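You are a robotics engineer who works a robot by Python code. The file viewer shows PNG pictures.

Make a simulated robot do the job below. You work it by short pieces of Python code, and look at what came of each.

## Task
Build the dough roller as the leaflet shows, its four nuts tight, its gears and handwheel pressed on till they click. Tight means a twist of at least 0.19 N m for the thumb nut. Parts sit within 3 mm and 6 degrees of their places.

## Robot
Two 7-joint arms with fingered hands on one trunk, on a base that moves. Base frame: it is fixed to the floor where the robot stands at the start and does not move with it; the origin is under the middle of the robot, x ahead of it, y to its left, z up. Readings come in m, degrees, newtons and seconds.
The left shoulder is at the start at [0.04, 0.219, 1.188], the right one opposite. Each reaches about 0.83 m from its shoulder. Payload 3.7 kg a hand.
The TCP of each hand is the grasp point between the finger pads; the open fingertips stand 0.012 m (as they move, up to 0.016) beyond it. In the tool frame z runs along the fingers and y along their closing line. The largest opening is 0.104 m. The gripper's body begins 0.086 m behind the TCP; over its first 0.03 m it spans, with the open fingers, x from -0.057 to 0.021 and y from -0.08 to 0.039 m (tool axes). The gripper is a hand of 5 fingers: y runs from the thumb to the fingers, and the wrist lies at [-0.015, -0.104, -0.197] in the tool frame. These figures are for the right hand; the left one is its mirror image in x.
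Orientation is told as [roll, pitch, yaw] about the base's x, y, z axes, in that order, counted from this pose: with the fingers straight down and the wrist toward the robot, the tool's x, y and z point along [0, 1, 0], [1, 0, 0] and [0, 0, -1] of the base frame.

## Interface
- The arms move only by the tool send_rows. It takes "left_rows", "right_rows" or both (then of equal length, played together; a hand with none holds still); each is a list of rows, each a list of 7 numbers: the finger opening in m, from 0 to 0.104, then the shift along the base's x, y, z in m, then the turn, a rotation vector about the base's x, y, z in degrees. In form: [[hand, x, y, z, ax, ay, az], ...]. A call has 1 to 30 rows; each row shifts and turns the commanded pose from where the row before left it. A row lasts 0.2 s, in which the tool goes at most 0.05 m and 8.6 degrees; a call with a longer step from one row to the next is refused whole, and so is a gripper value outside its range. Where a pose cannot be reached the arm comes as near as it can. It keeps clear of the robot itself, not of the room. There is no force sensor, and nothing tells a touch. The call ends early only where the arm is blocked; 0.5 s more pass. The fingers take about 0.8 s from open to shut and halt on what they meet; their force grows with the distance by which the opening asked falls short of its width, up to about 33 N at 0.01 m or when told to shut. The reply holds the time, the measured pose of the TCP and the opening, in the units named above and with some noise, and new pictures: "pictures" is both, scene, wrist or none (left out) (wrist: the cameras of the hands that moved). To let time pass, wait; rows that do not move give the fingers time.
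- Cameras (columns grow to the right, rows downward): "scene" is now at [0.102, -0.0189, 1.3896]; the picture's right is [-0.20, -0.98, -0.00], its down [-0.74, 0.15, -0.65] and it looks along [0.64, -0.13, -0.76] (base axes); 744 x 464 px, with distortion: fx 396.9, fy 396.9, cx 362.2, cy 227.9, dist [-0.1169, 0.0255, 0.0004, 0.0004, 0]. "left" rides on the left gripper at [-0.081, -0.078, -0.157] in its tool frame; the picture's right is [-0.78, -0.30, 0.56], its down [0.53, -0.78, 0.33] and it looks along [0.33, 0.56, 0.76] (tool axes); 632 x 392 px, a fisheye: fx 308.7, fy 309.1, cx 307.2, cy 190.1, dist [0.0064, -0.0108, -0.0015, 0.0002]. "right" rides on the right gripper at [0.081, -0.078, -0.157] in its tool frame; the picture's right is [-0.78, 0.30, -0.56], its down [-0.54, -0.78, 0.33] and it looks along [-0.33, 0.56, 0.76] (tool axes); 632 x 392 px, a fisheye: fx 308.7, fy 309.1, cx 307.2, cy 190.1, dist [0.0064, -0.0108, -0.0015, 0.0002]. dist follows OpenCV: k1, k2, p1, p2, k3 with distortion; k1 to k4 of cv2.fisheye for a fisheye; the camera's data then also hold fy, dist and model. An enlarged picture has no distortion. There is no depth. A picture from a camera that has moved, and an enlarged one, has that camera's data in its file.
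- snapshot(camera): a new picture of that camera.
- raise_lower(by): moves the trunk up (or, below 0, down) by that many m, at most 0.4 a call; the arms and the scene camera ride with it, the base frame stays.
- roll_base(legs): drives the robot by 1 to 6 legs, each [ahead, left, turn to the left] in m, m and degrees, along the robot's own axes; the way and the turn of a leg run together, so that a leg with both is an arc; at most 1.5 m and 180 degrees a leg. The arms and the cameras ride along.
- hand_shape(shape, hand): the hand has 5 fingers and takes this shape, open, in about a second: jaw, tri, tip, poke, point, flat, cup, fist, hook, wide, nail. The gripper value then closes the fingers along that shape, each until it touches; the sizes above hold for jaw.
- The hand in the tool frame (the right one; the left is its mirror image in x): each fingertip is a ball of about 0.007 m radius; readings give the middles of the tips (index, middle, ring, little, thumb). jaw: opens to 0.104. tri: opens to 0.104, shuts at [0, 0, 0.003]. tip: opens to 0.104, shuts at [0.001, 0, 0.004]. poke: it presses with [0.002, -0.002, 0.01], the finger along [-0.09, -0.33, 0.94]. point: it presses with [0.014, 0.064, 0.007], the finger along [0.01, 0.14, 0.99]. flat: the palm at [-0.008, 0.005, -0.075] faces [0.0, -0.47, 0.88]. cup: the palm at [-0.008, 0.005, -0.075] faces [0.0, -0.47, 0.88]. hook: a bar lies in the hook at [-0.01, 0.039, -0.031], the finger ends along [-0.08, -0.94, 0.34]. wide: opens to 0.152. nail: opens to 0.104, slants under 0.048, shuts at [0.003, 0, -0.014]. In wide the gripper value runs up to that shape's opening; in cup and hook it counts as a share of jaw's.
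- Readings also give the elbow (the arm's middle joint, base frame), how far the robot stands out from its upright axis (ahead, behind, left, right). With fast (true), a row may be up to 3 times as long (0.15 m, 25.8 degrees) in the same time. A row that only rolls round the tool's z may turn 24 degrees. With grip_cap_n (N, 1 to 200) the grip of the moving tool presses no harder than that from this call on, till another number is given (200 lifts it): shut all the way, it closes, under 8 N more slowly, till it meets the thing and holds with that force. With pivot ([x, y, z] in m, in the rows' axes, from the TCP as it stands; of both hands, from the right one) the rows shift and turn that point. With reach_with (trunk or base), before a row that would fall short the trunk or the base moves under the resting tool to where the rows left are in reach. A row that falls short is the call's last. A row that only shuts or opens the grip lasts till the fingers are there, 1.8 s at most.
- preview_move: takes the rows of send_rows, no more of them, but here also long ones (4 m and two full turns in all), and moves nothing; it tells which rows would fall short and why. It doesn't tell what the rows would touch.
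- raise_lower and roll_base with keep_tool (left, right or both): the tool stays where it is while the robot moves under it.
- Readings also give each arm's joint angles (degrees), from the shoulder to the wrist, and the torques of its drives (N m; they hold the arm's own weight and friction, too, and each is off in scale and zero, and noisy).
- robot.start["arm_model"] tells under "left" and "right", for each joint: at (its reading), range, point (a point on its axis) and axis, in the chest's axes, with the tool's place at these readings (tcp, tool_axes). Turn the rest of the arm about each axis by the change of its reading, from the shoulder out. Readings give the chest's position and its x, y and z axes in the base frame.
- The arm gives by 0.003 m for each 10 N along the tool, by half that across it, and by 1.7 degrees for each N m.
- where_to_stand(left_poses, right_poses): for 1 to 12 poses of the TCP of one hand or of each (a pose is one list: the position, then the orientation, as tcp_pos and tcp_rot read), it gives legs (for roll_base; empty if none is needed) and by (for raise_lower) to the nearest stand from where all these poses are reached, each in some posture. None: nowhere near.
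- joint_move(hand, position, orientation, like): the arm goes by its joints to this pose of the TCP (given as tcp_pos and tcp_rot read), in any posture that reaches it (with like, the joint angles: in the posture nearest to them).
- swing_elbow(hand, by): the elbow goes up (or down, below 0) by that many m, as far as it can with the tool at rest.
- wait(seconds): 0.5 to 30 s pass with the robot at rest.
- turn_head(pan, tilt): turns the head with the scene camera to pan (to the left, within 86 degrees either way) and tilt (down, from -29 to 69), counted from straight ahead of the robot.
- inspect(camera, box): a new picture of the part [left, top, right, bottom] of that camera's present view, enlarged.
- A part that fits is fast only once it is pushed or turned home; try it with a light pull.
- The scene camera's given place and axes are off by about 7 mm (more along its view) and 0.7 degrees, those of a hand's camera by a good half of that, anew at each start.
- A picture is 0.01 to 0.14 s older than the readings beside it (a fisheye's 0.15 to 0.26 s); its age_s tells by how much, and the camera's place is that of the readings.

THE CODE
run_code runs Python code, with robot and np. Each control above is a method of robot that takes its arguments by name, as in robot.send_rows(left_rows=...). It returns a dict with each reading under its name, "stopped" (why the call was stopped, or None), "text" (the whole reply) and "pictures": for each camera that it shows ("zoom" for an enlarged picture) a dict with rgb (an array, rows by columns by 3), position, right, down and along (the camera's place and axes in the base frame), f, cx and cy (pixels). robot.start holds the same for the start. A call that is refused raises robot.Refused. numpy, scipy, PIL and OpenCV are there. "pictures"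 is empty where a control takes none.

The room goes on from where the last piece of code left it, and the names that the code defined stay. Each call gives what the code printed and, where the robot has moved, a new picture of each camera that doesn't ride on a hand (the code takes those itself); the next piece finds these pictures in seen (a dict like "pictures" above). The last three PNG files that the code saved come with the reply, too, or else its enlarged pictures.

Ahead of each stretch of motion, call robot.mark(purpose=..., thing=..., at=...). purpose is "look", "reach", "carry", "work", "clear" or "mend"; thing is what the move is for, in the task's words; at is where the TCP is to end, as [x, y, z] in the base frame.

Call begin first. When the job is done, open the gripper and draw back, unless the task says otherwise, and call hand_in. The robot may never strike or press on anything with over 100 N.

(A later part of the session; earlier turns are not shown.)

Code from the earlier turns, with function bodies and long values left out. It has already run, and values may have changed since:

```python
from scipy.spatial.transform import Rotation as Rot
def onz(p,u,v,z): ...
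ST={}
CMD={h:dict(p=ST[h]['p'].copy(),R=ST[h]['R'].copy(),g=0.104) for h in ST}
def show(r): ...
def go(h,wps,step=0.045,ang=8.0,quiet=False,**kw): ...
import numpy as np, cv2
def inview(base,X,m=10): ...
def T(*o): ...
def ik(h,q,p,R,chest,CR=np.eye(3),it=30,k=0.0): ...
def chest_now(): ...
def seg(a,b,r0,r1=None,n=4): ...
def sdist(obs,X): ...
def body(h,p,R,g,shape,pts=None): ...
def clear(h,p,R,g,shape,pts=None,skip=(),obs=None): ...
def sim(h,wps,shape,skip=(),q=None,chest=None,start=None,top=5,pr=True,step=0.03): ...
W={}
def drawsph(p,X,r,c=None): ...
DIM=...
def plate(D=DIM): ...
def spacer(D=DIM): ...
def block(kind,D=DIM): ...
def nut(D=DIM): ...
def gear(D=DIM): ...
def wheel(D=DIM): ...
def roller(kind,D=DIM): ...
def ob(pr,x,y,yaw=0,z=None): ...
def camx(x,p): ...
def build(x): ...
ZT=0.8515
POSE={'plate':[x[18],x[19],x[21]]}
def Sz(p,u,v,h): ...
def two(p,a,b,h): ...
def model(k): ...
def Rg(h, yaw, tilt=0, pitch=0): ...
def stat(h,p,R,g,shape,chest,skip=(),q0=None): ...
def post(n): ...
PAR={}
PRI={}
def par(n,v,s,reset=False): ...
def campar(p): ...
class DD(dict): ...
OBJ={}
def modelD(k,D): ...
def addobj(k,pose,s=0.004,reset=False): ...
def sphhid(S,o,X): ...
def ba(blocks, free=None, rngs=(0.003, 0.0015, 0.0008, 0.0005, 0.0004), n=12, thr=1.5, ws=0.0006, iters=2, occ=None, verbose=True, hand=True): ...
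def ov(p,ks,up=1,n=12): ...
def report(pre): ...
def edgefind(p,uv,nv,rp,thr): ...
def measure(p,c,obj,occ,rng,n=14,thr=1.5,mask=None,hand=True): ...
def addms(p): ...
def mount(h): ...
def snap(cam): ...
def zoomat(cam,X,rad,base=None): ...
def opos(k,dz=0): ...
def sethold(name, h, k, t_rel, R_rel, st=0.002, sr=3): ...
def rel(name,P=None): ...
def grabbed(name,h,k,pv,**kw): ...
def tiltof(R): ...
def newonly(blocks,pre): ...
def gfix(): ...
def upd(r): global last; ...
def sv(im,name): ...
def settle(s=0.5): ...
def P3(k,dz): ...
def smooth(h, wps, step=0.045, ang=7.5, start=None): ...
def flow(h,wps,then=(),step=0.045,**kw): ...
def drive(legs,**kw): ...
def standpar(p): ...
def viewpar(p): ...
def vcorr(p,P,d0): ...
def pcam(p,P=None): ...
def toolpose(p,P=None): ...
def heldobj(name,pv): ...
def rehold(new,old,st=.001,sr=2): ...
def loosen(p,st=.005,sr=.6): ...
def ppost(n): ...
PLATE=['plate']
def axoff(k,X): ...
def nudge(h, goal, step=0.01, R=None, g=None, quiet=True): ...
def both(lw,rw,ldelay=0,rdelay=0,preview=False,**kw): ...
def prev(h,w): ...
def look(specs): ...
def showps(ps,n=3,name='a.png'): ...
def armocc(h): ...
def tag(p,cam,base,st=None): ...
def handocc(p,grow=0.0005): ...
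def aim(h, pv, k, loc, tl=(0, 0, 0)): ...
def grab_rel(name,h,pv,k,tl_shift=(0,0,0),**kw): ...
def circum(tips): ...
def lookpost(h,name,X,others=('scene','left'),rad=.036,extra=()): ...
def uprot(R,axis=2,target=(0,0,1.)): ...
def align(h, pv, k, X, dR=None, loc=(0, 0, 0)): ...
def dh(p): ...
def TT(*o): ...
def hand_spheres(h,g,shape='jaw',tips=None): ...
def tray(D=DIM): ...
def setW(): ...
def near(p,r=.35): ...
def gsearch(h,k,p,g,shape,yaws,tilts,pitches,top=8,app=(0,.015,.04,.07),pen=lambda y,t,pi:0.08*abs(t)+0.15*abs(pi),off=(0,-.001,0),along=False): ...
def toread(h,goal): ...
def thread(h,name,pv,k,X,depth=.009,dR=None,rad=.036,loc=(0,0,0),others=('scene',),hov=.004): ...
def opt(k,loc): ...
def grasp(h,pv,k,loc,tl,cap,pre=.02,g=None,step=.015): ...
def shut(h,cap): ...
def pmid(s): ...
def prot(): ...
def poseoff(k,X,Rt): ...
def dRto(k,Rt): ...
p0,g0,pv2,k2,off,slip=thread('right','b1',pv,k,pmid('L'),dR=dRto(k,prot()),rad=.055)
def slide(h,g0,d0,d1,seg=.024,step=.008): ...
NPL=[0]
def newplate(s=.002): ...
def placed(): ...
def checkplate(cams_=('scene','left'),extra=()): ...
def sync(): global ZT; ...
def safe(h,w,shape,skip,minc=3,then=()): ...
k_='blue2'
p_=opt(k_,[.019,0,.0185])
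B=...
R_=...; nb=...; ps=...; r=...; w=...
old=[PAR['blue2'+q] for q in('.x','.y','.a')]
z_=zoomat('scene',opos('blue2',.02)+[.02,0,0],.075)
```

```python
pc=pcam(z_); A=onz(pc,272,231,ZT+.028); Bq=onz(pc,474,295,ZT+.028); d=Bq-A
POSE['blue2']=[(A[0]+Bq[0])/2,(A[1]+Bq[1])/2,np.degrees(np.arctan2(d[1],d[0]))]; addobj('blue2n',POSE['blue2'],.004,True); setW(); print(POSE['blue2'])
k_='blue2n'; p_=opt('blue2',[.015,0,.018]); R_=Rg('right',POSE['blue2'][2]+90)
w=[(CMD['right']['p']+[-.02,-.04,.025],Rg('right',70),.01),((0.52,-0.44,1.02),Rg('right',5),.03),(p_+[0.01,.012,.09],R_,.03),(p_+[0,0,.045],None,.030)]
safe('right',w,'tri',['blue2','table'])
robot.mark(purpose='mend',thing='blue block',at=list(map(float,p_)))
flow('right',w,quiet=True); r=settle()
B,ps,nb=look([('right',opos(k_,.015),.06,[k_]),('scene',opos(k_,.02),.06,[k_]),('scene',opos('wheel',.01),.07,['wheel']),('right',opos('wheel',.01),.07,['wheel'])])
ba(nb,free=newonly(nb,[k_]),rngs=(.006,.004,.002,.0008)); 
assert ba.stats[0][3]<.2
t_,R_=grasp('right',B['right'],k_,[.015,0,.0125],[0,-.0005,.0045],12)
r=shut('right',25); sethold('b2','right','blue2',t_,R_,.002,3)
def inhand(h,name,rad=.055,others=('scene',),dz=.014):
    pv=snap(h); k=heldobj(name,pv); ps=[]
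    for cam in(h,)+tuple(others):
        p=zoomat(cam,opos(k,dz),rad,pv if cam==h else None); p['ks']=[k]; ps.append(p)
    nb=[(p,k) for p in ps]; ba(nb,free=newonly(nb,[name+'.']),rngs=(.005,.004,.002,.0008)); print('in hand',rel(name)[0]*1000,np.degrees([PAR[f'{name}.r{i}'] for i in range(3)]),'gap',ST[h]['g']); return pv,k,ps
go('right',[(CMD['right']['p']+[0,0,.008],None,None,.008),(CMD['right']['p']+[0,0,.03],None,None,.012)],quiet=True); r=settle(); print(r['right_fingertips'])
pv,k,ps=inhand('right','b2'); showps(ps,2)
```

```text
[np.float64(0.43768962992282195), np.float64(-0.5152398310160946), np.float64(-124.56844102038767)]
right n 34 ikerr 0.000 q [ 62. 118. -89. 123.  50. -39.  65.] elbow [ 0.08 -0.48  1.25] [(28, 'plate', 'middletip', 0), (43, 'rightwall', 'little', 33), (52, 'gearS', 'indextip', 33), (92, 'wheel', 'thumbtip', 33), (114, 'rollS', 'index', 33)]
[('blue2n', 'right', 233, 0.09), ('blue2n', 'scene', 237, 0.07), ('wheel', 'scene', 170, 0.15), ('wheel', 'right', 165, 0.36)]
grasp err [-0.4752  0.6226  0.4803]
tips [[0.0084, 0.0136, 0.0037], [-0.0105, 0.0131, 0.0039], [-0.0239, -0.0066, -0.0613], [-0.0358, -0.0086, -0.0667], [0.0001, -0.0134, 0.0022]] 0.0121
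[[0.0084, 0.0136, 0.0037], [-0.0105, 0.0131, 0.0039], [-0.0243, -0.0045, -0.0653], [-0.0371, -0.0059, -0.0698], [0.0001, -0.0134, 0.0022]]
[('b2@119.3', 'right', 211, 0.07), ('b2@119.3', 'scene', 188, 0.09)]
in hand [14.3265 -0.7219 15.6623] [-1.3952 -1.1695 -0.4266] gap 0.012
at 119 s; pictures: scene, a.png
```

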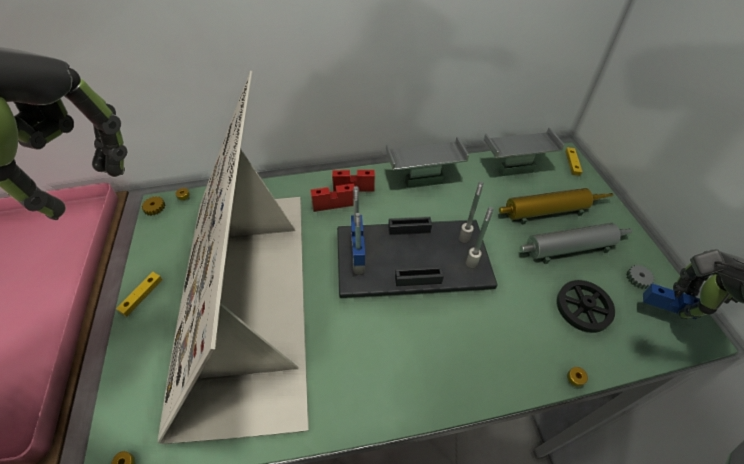

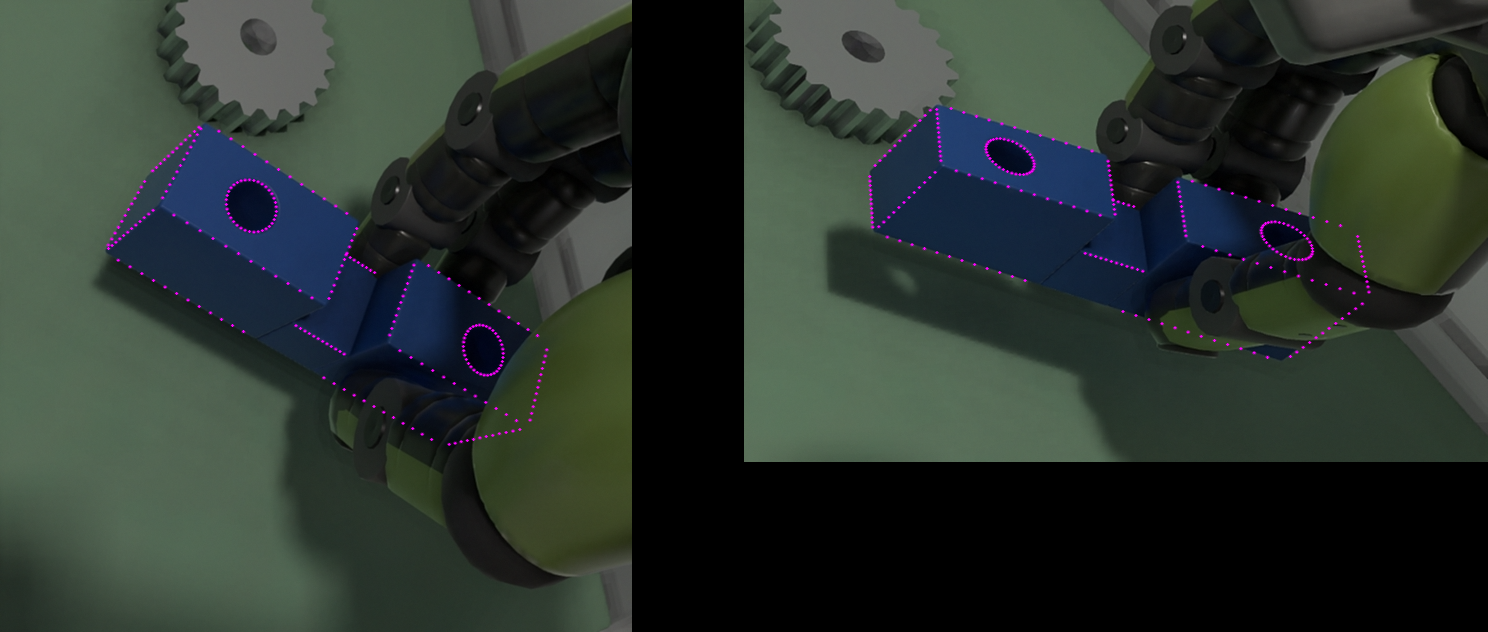

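```python
t_,R_=rel('b2'); R2=prot()@R_.T; tgt=pmid('R')+[0,0,.010]-R2@t_
robot.mark(purpose='carry',thing='blue block',at=list(map(float,tgt+[0,0,-.08])))
w=[(CMD['right']['p']+[0.005,0.005,.04],None,None),((0.50,-0.46,1.01),Rg('right',10),None),((0.58,-0.35,1.06),Rg('right',55),None),(tgt+[-.004,-.015,.022],R2,None),(tgt,None,None)]
safe('right',w,'tri',['blue2','table']); flow('right',w,quiet=True); r=settle(); print(r['right_finger_gap'])
rehold('b2b','b2',.002,3); pv,k,ps,nb=lookpost('right','b2b',pmid('R'),rad=.055); print(rel('b2b')[0]*1000,poseoff(k,pmid('R'),prot())); showps(ps,3)
```

```text
right n 36 ikerr 0.000 q [ 71.  57. -55.  85. 111. -87. -56.] elbow [ 0.37 -0.45  1.14] [(15, 'plate', 'middletip', 35), (46, 'rightwall', 'little', 0), (61, 'gearS', 'indextip', 0), (88, 'wheel', 'indextip', 0), (115, 'spF', 'thumbtip', 35)]
0.0115
[('b2b@124.0', 'right', 207, 0.1), ('plate1', 'right', 176, 0.19), ('plate1', 'right', 229, 0.21), ('b2b@124.0', 'scene', 218, 0.08), ('plate1', 'scene', 59, 0.1), ('plate1', 'scene', 369, 0.14), ('b2b@124.0', 'left', 158, 0.1), ('plate1', 'left', 91, 0.17), ('plate1', 'left', 312, 0.23)]
[12.4996 -1.211  16.1786] (array([-0.273 ,  0.1286, 11.4386]), array([-0.5698, -1.2397,  1.2378]))
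at 124 s; pictures: scene, a.png
```

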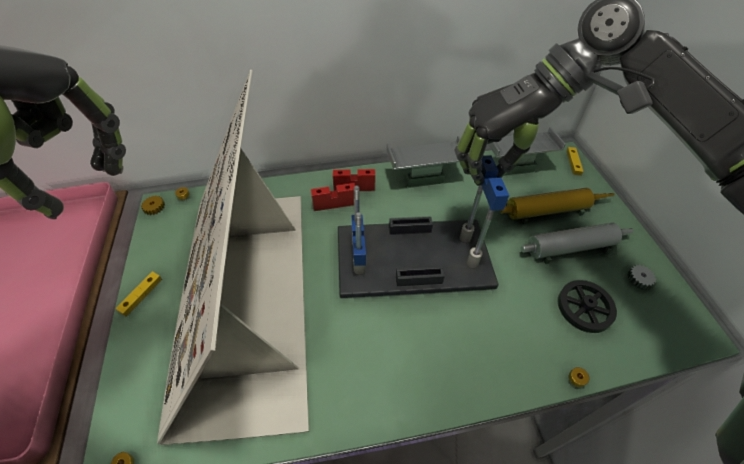

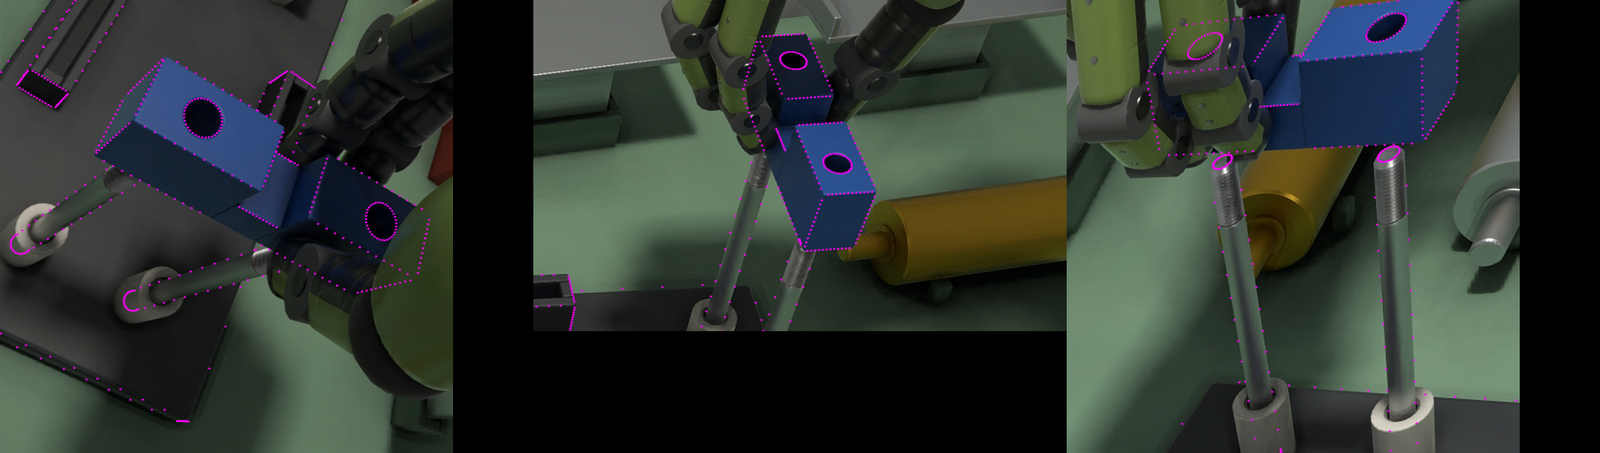

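```python
p0,g0,pv2,k2,off,slip=thread('right','b2b',pv,k,pmid('R'),dR=dRto(k,prot()),rad=.055)
print(poseoff(k2,pmid('R'),prot()))
print([clear('right',g0+[0,0,-d],CMD['right']['R'],.026,'tri',obs={'p':W['plate']})[0] for d in(.04,.05,.06,.07,.08)])
```

```text
hover err [ 0.4005  0.9346 -4.9253]
reading to seat line [-1.9995 -0.7654  9.5747] 0.0115
[('b2bi@126.8', 'right', 207, 0.09), ('plate1', 'right', 201, 0.25), ('plate1', 'right', 236, 0.25), ('b2bi@126.8', 'scene', 227, 0.09), ('plate1', 'scene', 46, 0.08), ('plate1', 'scene', 369, 0.16)]
after [ 0.9369  0.4192 -9.4523] [ 0.2998 -0.2049] slip [-0.1067  0.0323  0.3081]
(array([ 0.9369,  0.4192, -9.4523]), array([ 0.2049,  0.2999, -0.0177]))
[(9, 'p', 'ring'), (4, 'p', 'ring'), (4, 'p', 'ring'), (4, 'p', 'ring'), (4, 'p', 'ring')]
at 127 s; pictures: scene, a.png
```

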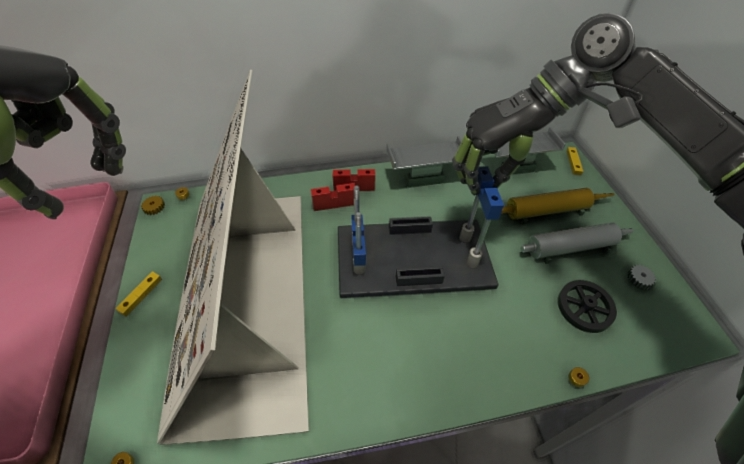

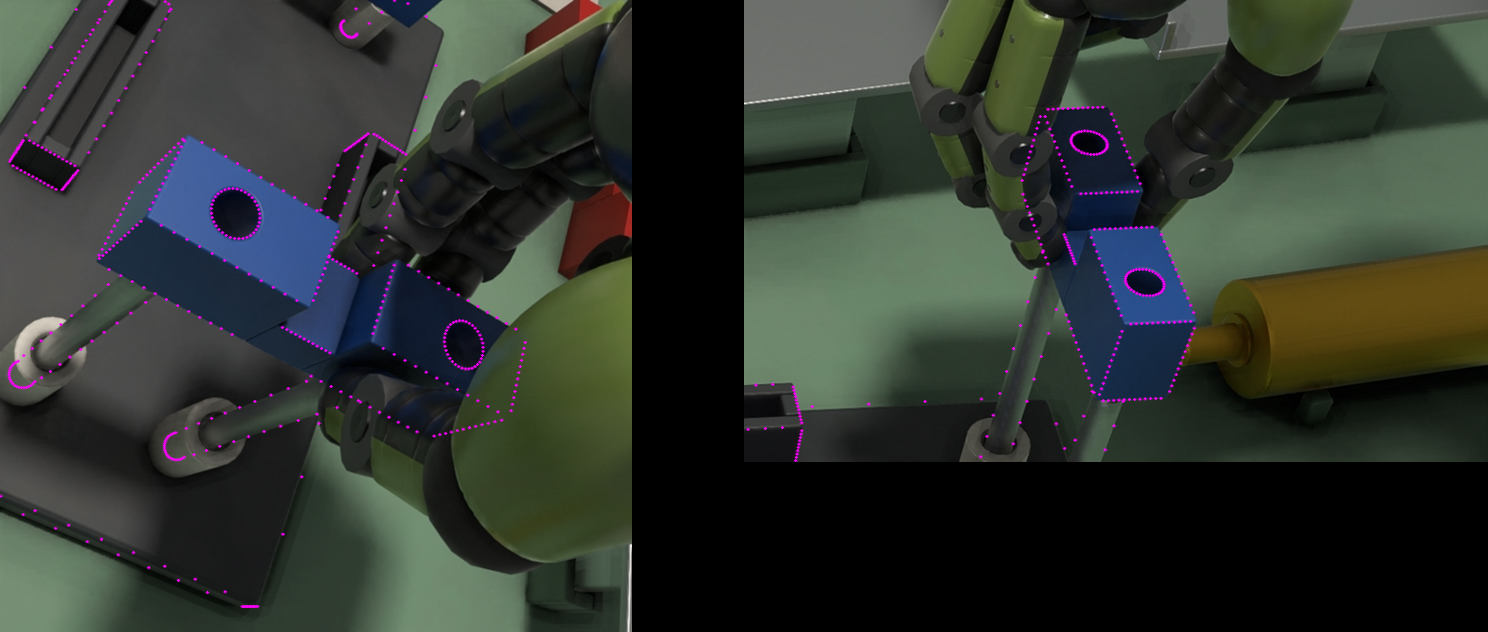

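```python
go('right',[(CMD['right']['p']+[-.001,-.0004,-.004],None,None)],quiet=True,grip_cap_n=10)
slide('right',g0+[-.0008,-.0003,0],.013,.078)
robot.mark(purpose='clear',thing='blue block',at=list(map(float,g0+[0,0,.03])))
r=go('right',[(None,None,.028)],quiet=True); r=settle()
POSE['blue2']=list(pmid('R')[:2])+[POSE['plate'][2],ZT+DIM['T']+.030]; setW()
ps=checkplate()
B,ps2,nb=look([('scene',opos('rollG')+[0,.06,0],.05,['rollG']),('scene',opos('rollS')+[0,-.08,0],.06,['rollS']),('left',opos('rollG')+[-.04,.06,0],.07,['rollG','rollS'])])
showps([ps[0]]+ps2,2)
```

```text
[ 0.1  0.5 27.2] 0.0166; [-3.1 -0.5 61.7] 0.011; [-3.3 -1.9 77.2] 0.0032; 
plate moved [-0.43, 0.06, -0.13] [np.float64(0.15), np.float64(0.13), np.float64(0.07)]
at 133 s; pictures: scene, a.png
```

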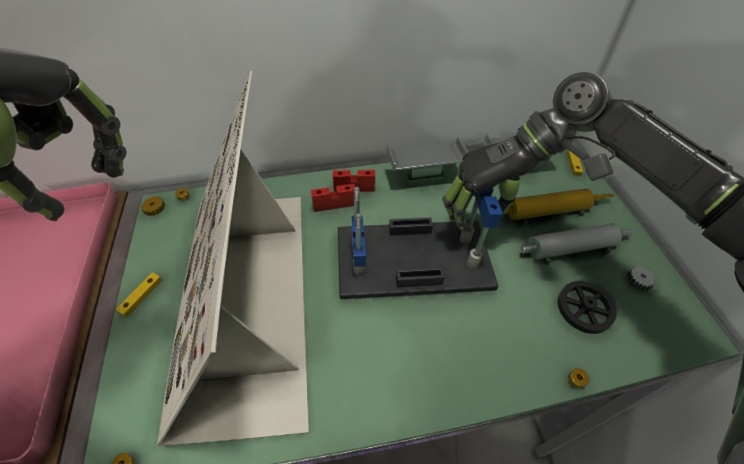

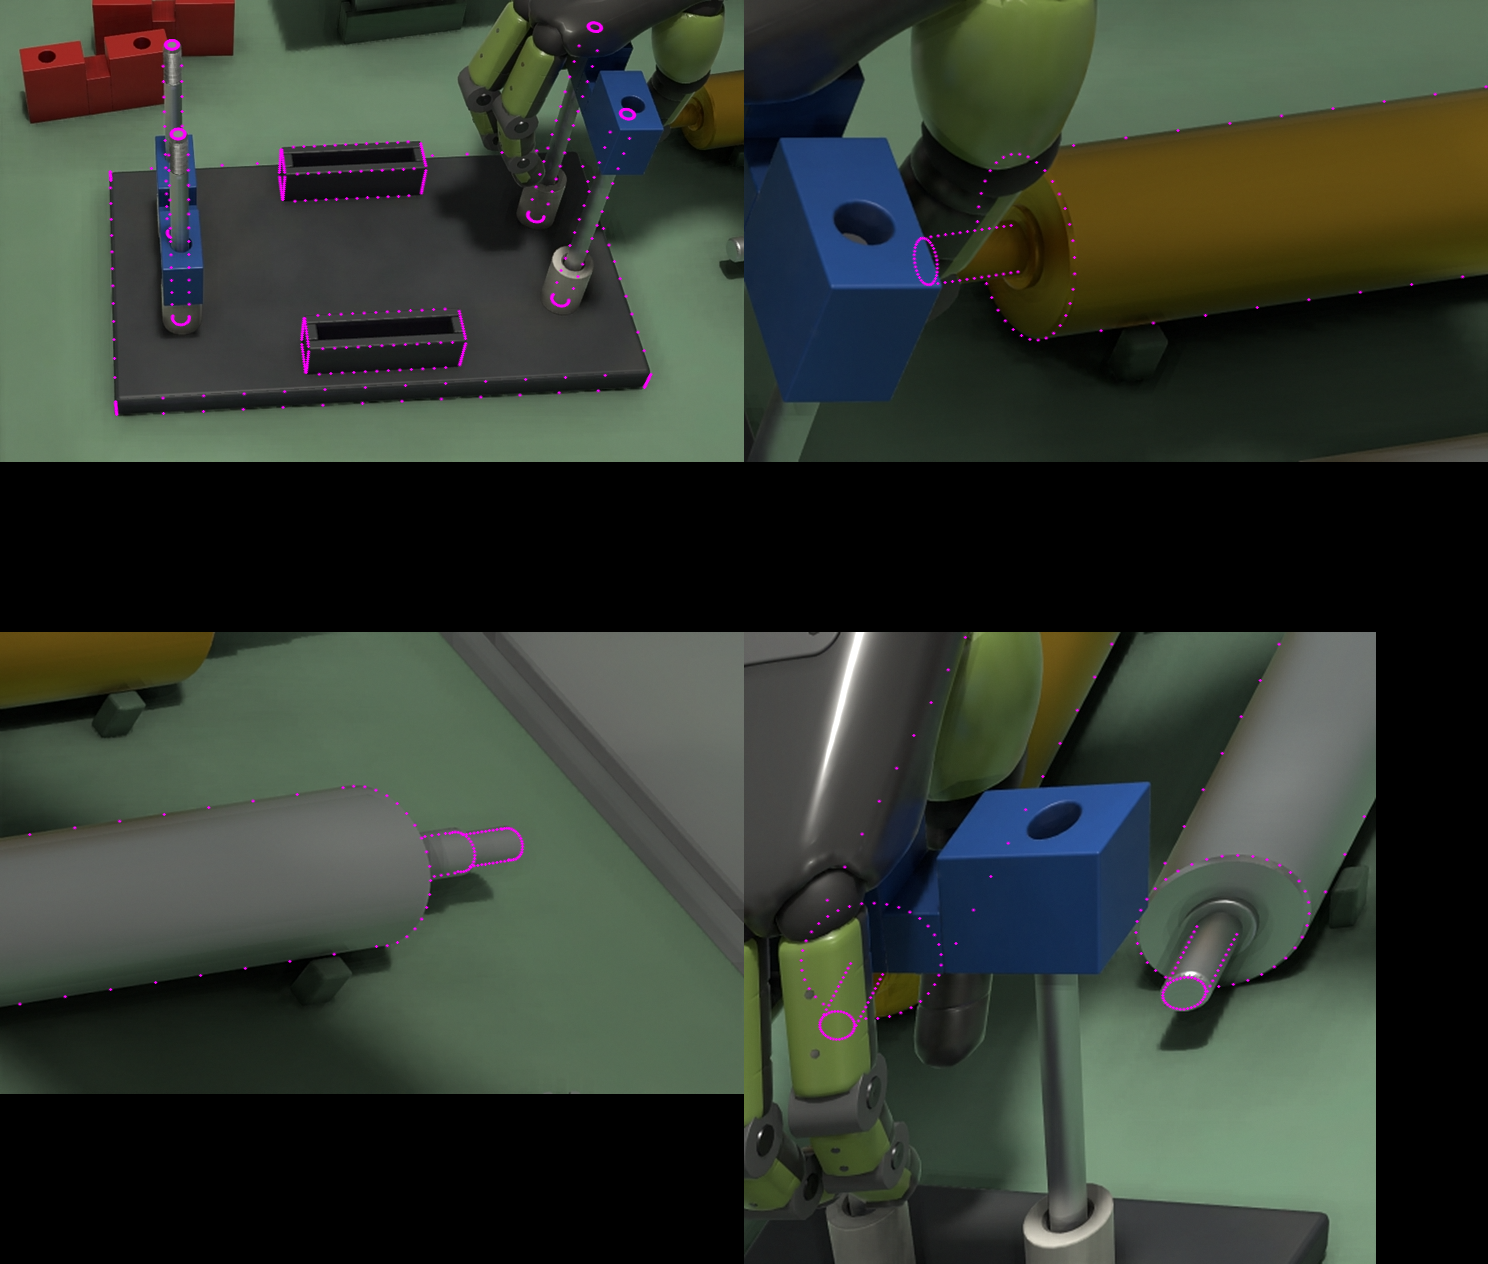

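```python
def freeobj(name,k,t,R,st=.003,sr=3):
    for i in range(3): par(f'{name}.t{i}',t[i],st,True); par(f'{name}.r{i}',0,np.radians(sr),True)
    def f(P):
        D=DD(P); pr=modelD(k,D); f.used=D.used
        return (pr,np.array([P[f'{name}.t{i}'] for i in range(3)]),Rot.from_rotvec([P[f'{name}.r{i}'] for i in range(3)]).as_matrix()@R)
    f(PAR); OBJ[name]=(f,[f'{name}.{a}{i}' for a in'tr' for i in range(3)]+['d.'+u for u in f.used]); return name
kb=freeobj('stuck','blue2',pmid('R')+[0,0,-.02],prot())
B,ps,nb=look([('scene',pmid('R')+[0,0,-.02],.05,[kb,PLATE[0]]),('left',pmid('R')+[0,0,-.02],.055,[kb,PLATE[0]]),('right',pmid('R')+[0,0,-.02],.04,[kb,PLATE[0]])])
ba(nb,free=newonly(nb,['stuck']),rngs=(.005,.004,.002,.0008)); print(poseoff(kb,pmid('R'),prot()),last['right_fingertips'],ST['right']['p']-pmid('R'))
showps(ps+[dict(B['right'],ks=[kb])],2)
```

```text
[('stuck', 'scene', 156, 0.07), ('plate2', 'scene', 39, 0.11), ('stuck', 'left', 148, 0.09), ('plate2', 'left', 25, 0.18), ('stuck', 'right', 163, 0.1), ('plate2', 'right', 26, 0.19)]
(array([ -0.8182,   0.3045, -20.2465]), array([ 2.0684, -0.3849, -1.0433])) [[0.0084, 0.021, 0.0043], [-0.0093, 0.0208, 0.0042], [-0.0255, -0.0066, -0.0535], [-0.0359, -0.0093, -0.0621], [0.0001, -0.0213, 0.0026]] [ 0.0135 -0.0017 -0.0633]
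at 133 s; pictures: a.png
```

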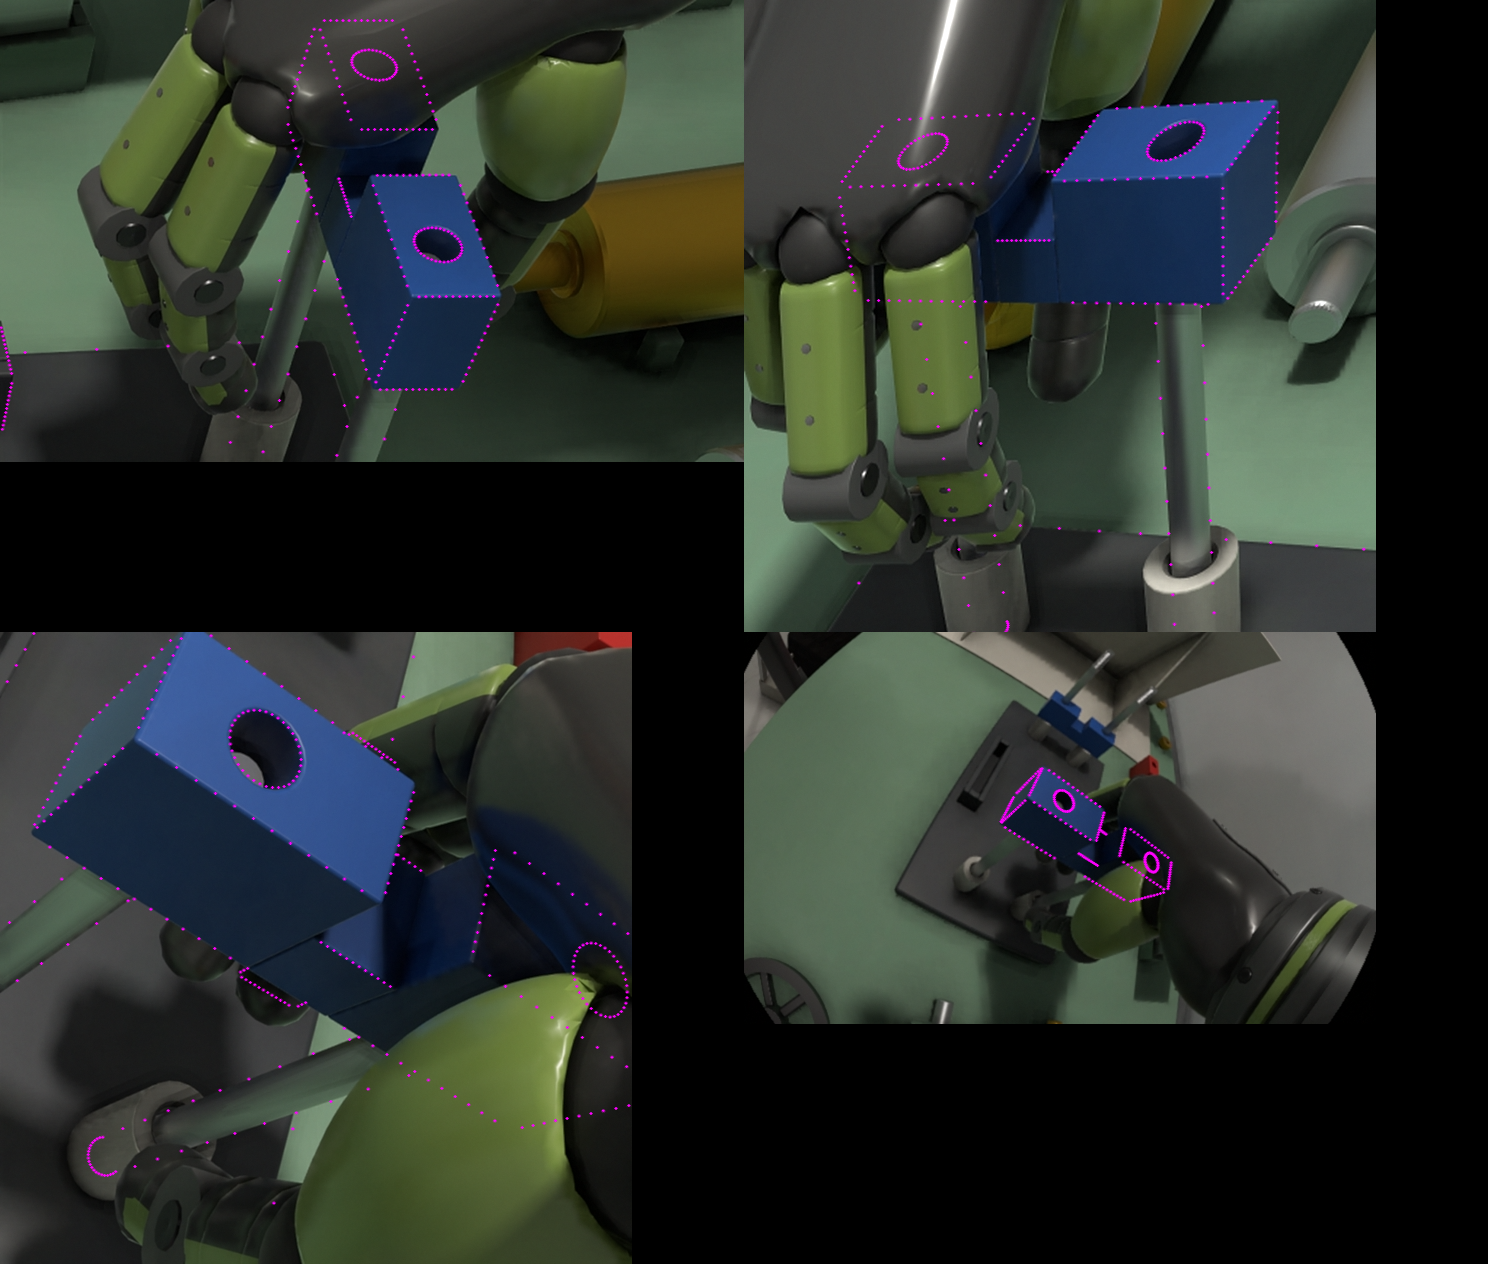

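```python
robot.mark(purpose='mend',thing='blue block',at=list(map(float,ST['right']['p']+[.012,-.002,0])))
ex_=prot()[:,0]
r=go('right',[(CMD['right']['p']+ex_*.015+[0,.001,.001],None,None,.005)],quiet=True); r=settle(); show(r)
kb=freeobj('stuck','blue2',OBJ['stuck'][0](PAR)[1],prot())
B,ps,nb=look([('scene',pmid('R')+[0,0,-.04],.06,[kb,PLATE[0]]),('left',pmid('R')+[0,0,-.04],.065,[kb,PLATE[0]]),('right',pmid('R')+[0,0,-.02],.04,[kb,PLATE[0]])])
ba(nb,free=newonly(nb,['stuck']),rngs=(.005,.004,.002,.0008)); print(poseoff(kb,pmid('R'),prot()))
showps(ps,3)
```

```text
left [0.5202 0.1818 1.192 ] [  0.2  -0.1 -35.1] gap 0.0382 err [0.2 1.8 2. ]
right [ 0.6388 -0.2522  0.9377] [ 2.4 -1.7 82.2] gap 0.0279 err [-1.2  0.4  1.9]
[('stuck', 'scene', 169, 0.07), ('plate2', 'scene', 69, 0.12), ('stuck', 'left', 174, 0.13), ('plate2', 'left', 54, 0.16), ('stuck', 'right', 198, 0.08), ('plate2', 'right', 47, 0.21)]
(array([ -0.8271,   0.3623, -20.2782]), array([-0.196 ,  0.0059, -0.8657]))
at 135 s; pictures: scene, a.png
```

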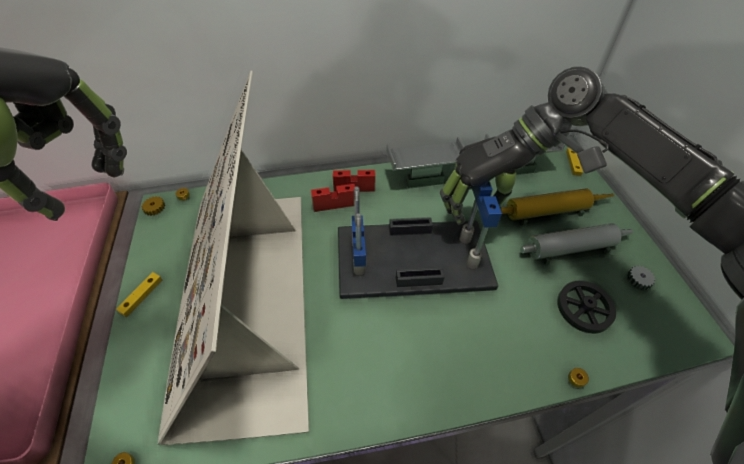

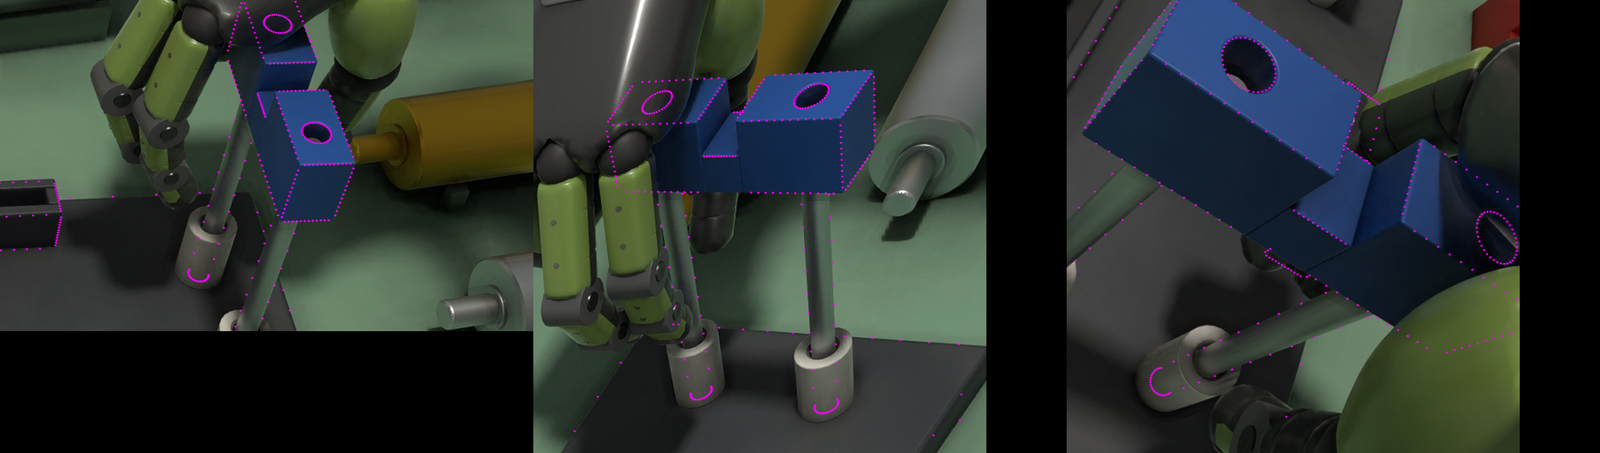

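```python
pv=B['right']; _,t,R=OBJ['stuck'][0](PAR); tp,tR=toolpose(pv)
Rw=prot()@Rg('right',90); dR=Rw@tR.T   # hand square to the posts
tl=np.array([0,-.0003,.0045]); want=t+R@[.018,0,.013]-Rw@tl; c=CMD['right']['p']+want-tp; goal=ST['right']['p']+want-tp
go('right',[(CMD['right']['p']+[0,0,.04],dR@CMD['right']['R'],None,.014),(c,None,None,.012)],quiet=True); r=settle(); print((goal-ST['right']['p'])*1000)
Rrel=Rw.T@R; sethold('b3','right','blue2',tl-Rrel@[.018,0,.013],Rrel,.002,2)
r=shut('right',14); r=settle()
pv,k,ps,nb=lookpost('right','b3',pmid('R')+[0,0,-.02],rad=.055); print(rel('b3')[0]*1000,poseoff(k,pmid('R'),prot())); showps(ps,3)
```

```text
[-1.0459  0.5641 -0.3012]
tips [[0.0095, 0.0129, 0.005], [-0.0085, 0.0136, 0.0035], [-0.0247, -0.0071, -0.0564], [-0.0358, -0.0079, -0.062], [0.0004, -0.0158, 0.0032]] 0.0121
[('b3@138.5', 'right', 224, 0.11), ('plate2', 'right', 167, 0.18), ('plate2', 'right', 260, 0.25), ('b3@138.5', 'scene', 218, 0.1), ('plate2', 'scene', 55, 0.09), ('plate2', 'scene', 364, 0.16), ('b3@138.5', 'left', 179, 0.12), ('plate2', 'left', 44, 0.19), ('plate2', 'left', 267, 0.16)]
[18.1229 -1.2012 17.5879] (array([ -0.9184,  -0.6853, -21.2913]), array([-0.3211, -0.0013,  0.1821]))
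at 139 s; pictures: scene, a.png
```

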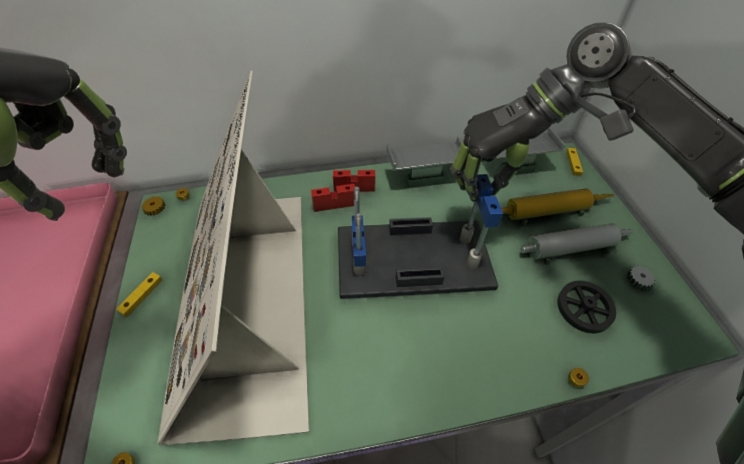

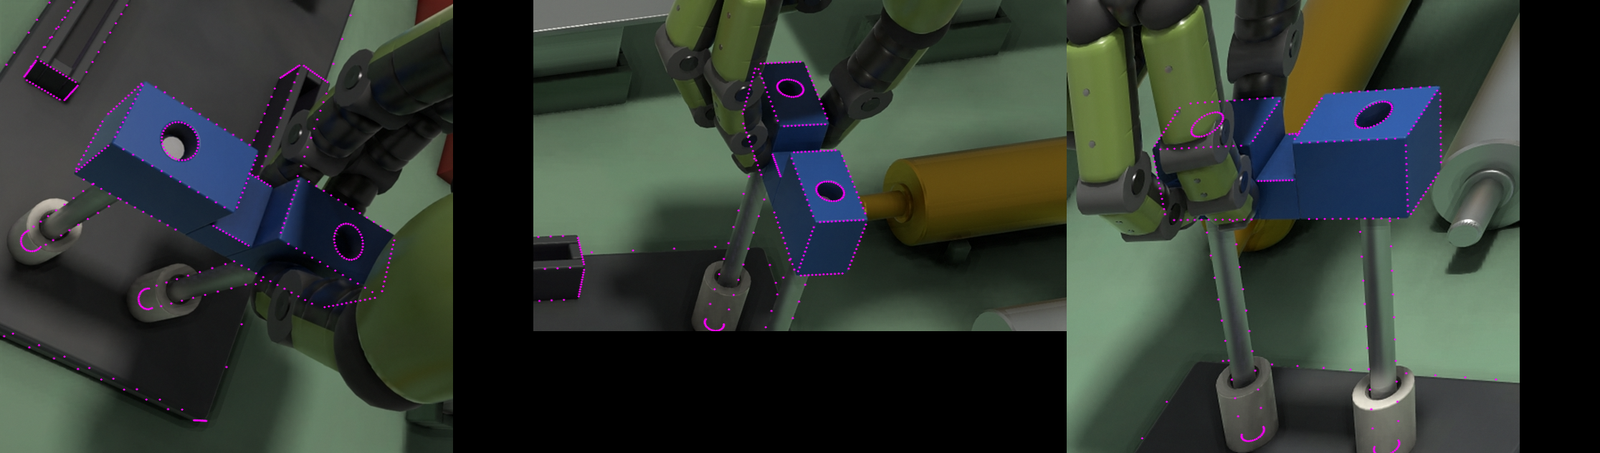

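```python
def status(h,name,X,Rt,rad=.055,others=('scene','left'),tagn=[0]):
    tagn[0]+=1; new=f"{name.split('_')[0]}_{tagn[0]}"; rehold(new,name,.0015,2); pv=snap(h); k=heldobj(new,pv); Xo=OBJ[k][0](PAR)[1]
    pv,k,ps,nb=lookpost(h,new,Xo,rad=rad,others=others); off,rv=poseoff(k,X,Rt); slip=(rel(new)[0]-rel(name)[0])*1000
    print('off',off.round(2),'rot',rv.round(2),'slip',slip.round(2),'gap',ST[h]['g']); return new,pv,k,ps,off,rv,slip
_ba=ba
def lookpost(h,name,X,others=('scene','left'),rad=.036,extra=()):
    pv=snap(h); k=heldobj(name,pv); ps=[];nb=[]; oc=placed()+[W['board']]
    for cam in(h,)+tuple(others):
        b=pv if cam==h else snap(cam)
        if not inview(b,X,3): continue
        p=zoomat(cam,X+[0,0,.010],rad*(1 if cam==h else 1.1),b); p['ks']=[k,PLATE[0]]; p['occ']=oc; ps.append(p); nb+=[(p,k),(p,PLATE[0])]
        p=zoomat(cam,opos(PLATE[0],.05)*.5+X*.5-[0,0,.03],.09,b); p['ks']=[PLATE[0]]; p['occ']=oc+[OBJ[k][0](PAR)]; nb.append((p,PLATE[0]))
    ba(nb,free=newonly(nb,[name+'.']),rngs=(.005,.004,.002,.0008),verbose=False); print([(s[1][0],s[2],s[3]) for s in ba.stats])
    return pv,k,ps,nb
c=CMD['right']['p']
go('right',[(c+[.0012,.0008,.0005],None,None),(c+[.0012,.0008,-.006],None,None,.002)],quiet=True); r=settle()
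nm,pv,k,ps,off,rv,slip=status('right','b3',pmid('R'),prot())
```

```text
[('r', 222, 0.12), ('r', 206, 0.21), ('r', 269, 0.28), ('s', 219, 0.11), ('s', 118, 0.19), ('s', 413, 0.16), ('l', 183, 0.13), ('l', 60, 0.22), ('l', 303, 0.18)]
off [  0.69  -0.36 -28.79] rot [-0.35 -1.34  1.2 ] slip [-0.01 -0.58  0.37] gap 0.0105
at 141 s; pictures: scene, 521_zoom.png, 523_zoom.png, 524_zoom.png
```

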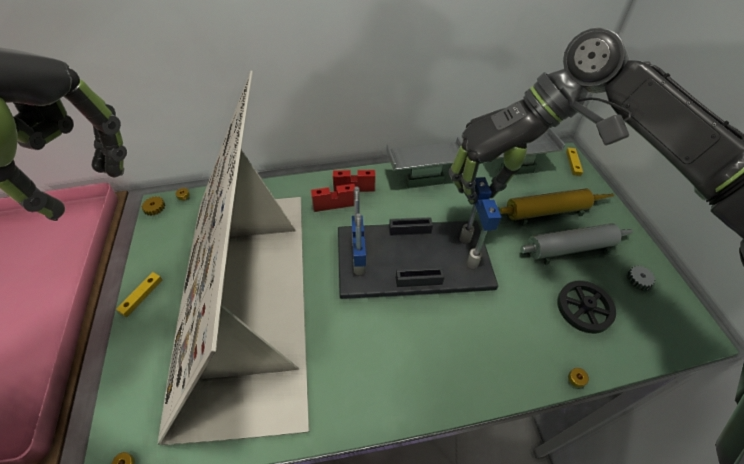

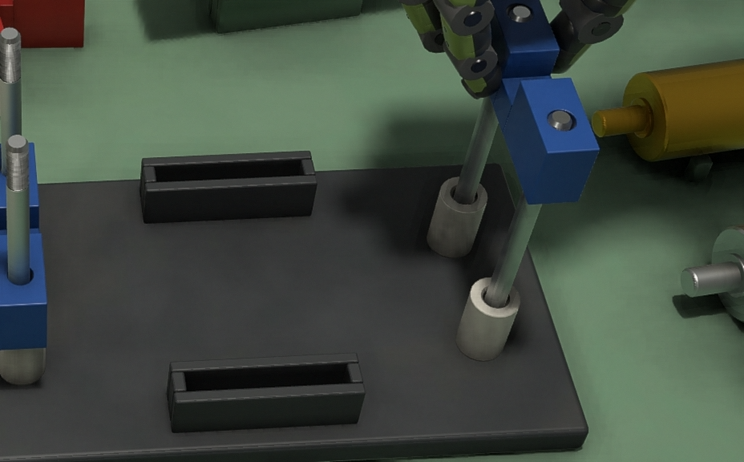

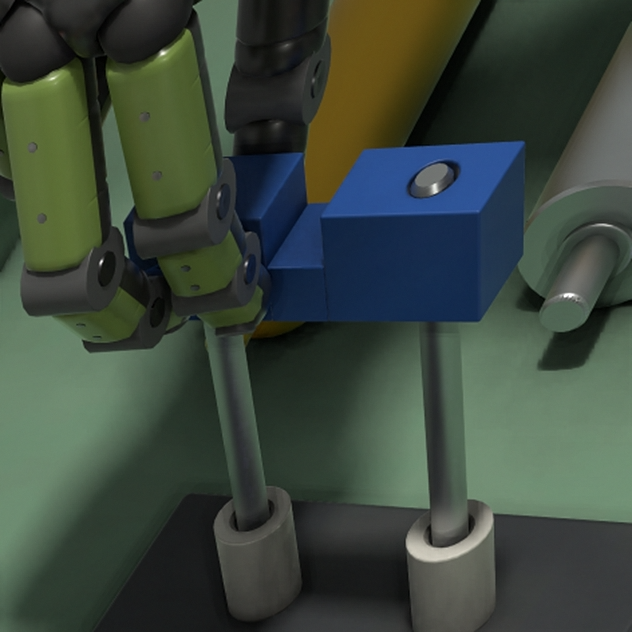

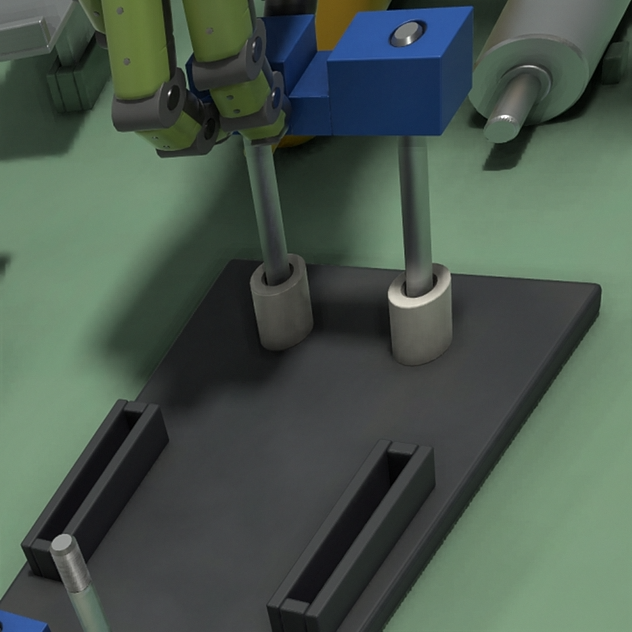

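```python
def slide(h,g0,d0,d1,seg=.018,step=.007):
    n=int(np.ceil((d1-d0)/seg)); gap0=ST[h]['g']
    for d in np.linspace(d0,d1,n+1)[1:]:
        e=g0-ST[h]['p']; c=CMD[h]['p']+[.5*e[0],.5*e[1],e[2]-d]
        r=go(h,[(c,None,None,step)],quiet=True); print(np.round((g0-ST[h]['p'])*1000,1),r[h+'_finger_gap'],end='; ')
        if abs(ST[h]['g']-gap0)>.0035: print('GAP CHANGED'); return False
    print(); return True
g0=ST['right']['p']-off/1000
ok=slide('right',g0,.029,.078); r=settle()
nm,pv,k,ps,off,rv,slip=status('right',nm,pmid('R'),prot())
if abs(slip[2])<3:
    robot.mark(purpose='clear',thing='blue block',at=list(map(float,g0+[0,0,.03])))
    r=go('right',[(None,None,.028)],quiet=True); r=settle(); ps=checkplate()
showps(ps[:2],2)
```

```text
[ 0.3  1.3 44.3] 0.0103; [-1.1  1.3 61.7] 0.0102; [-0.3  1.  79. ] 0.0103; 
[('r', 191, 0.11), ('r', 147, 0.27), ('r', 214, 0.31), ('s', 187, 0.1), ('s', 88, 0.14), ('s', 357, 0.16), ('l', 154, 0.07), ('l', 61, 0.28), ('l', 286, 0.17)]
off [  0.02  -0.   -78.63] rot [-0.24 -1.74  1.51] slip [-0.2  -0.45  0.07] gap 0.0103
plate moved [0.09, -0.06, 0.05] [np.float64(0.15), np.float64(0.13), np.float64(0.06)]
at 146 s; pictures: scene, a.png
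```

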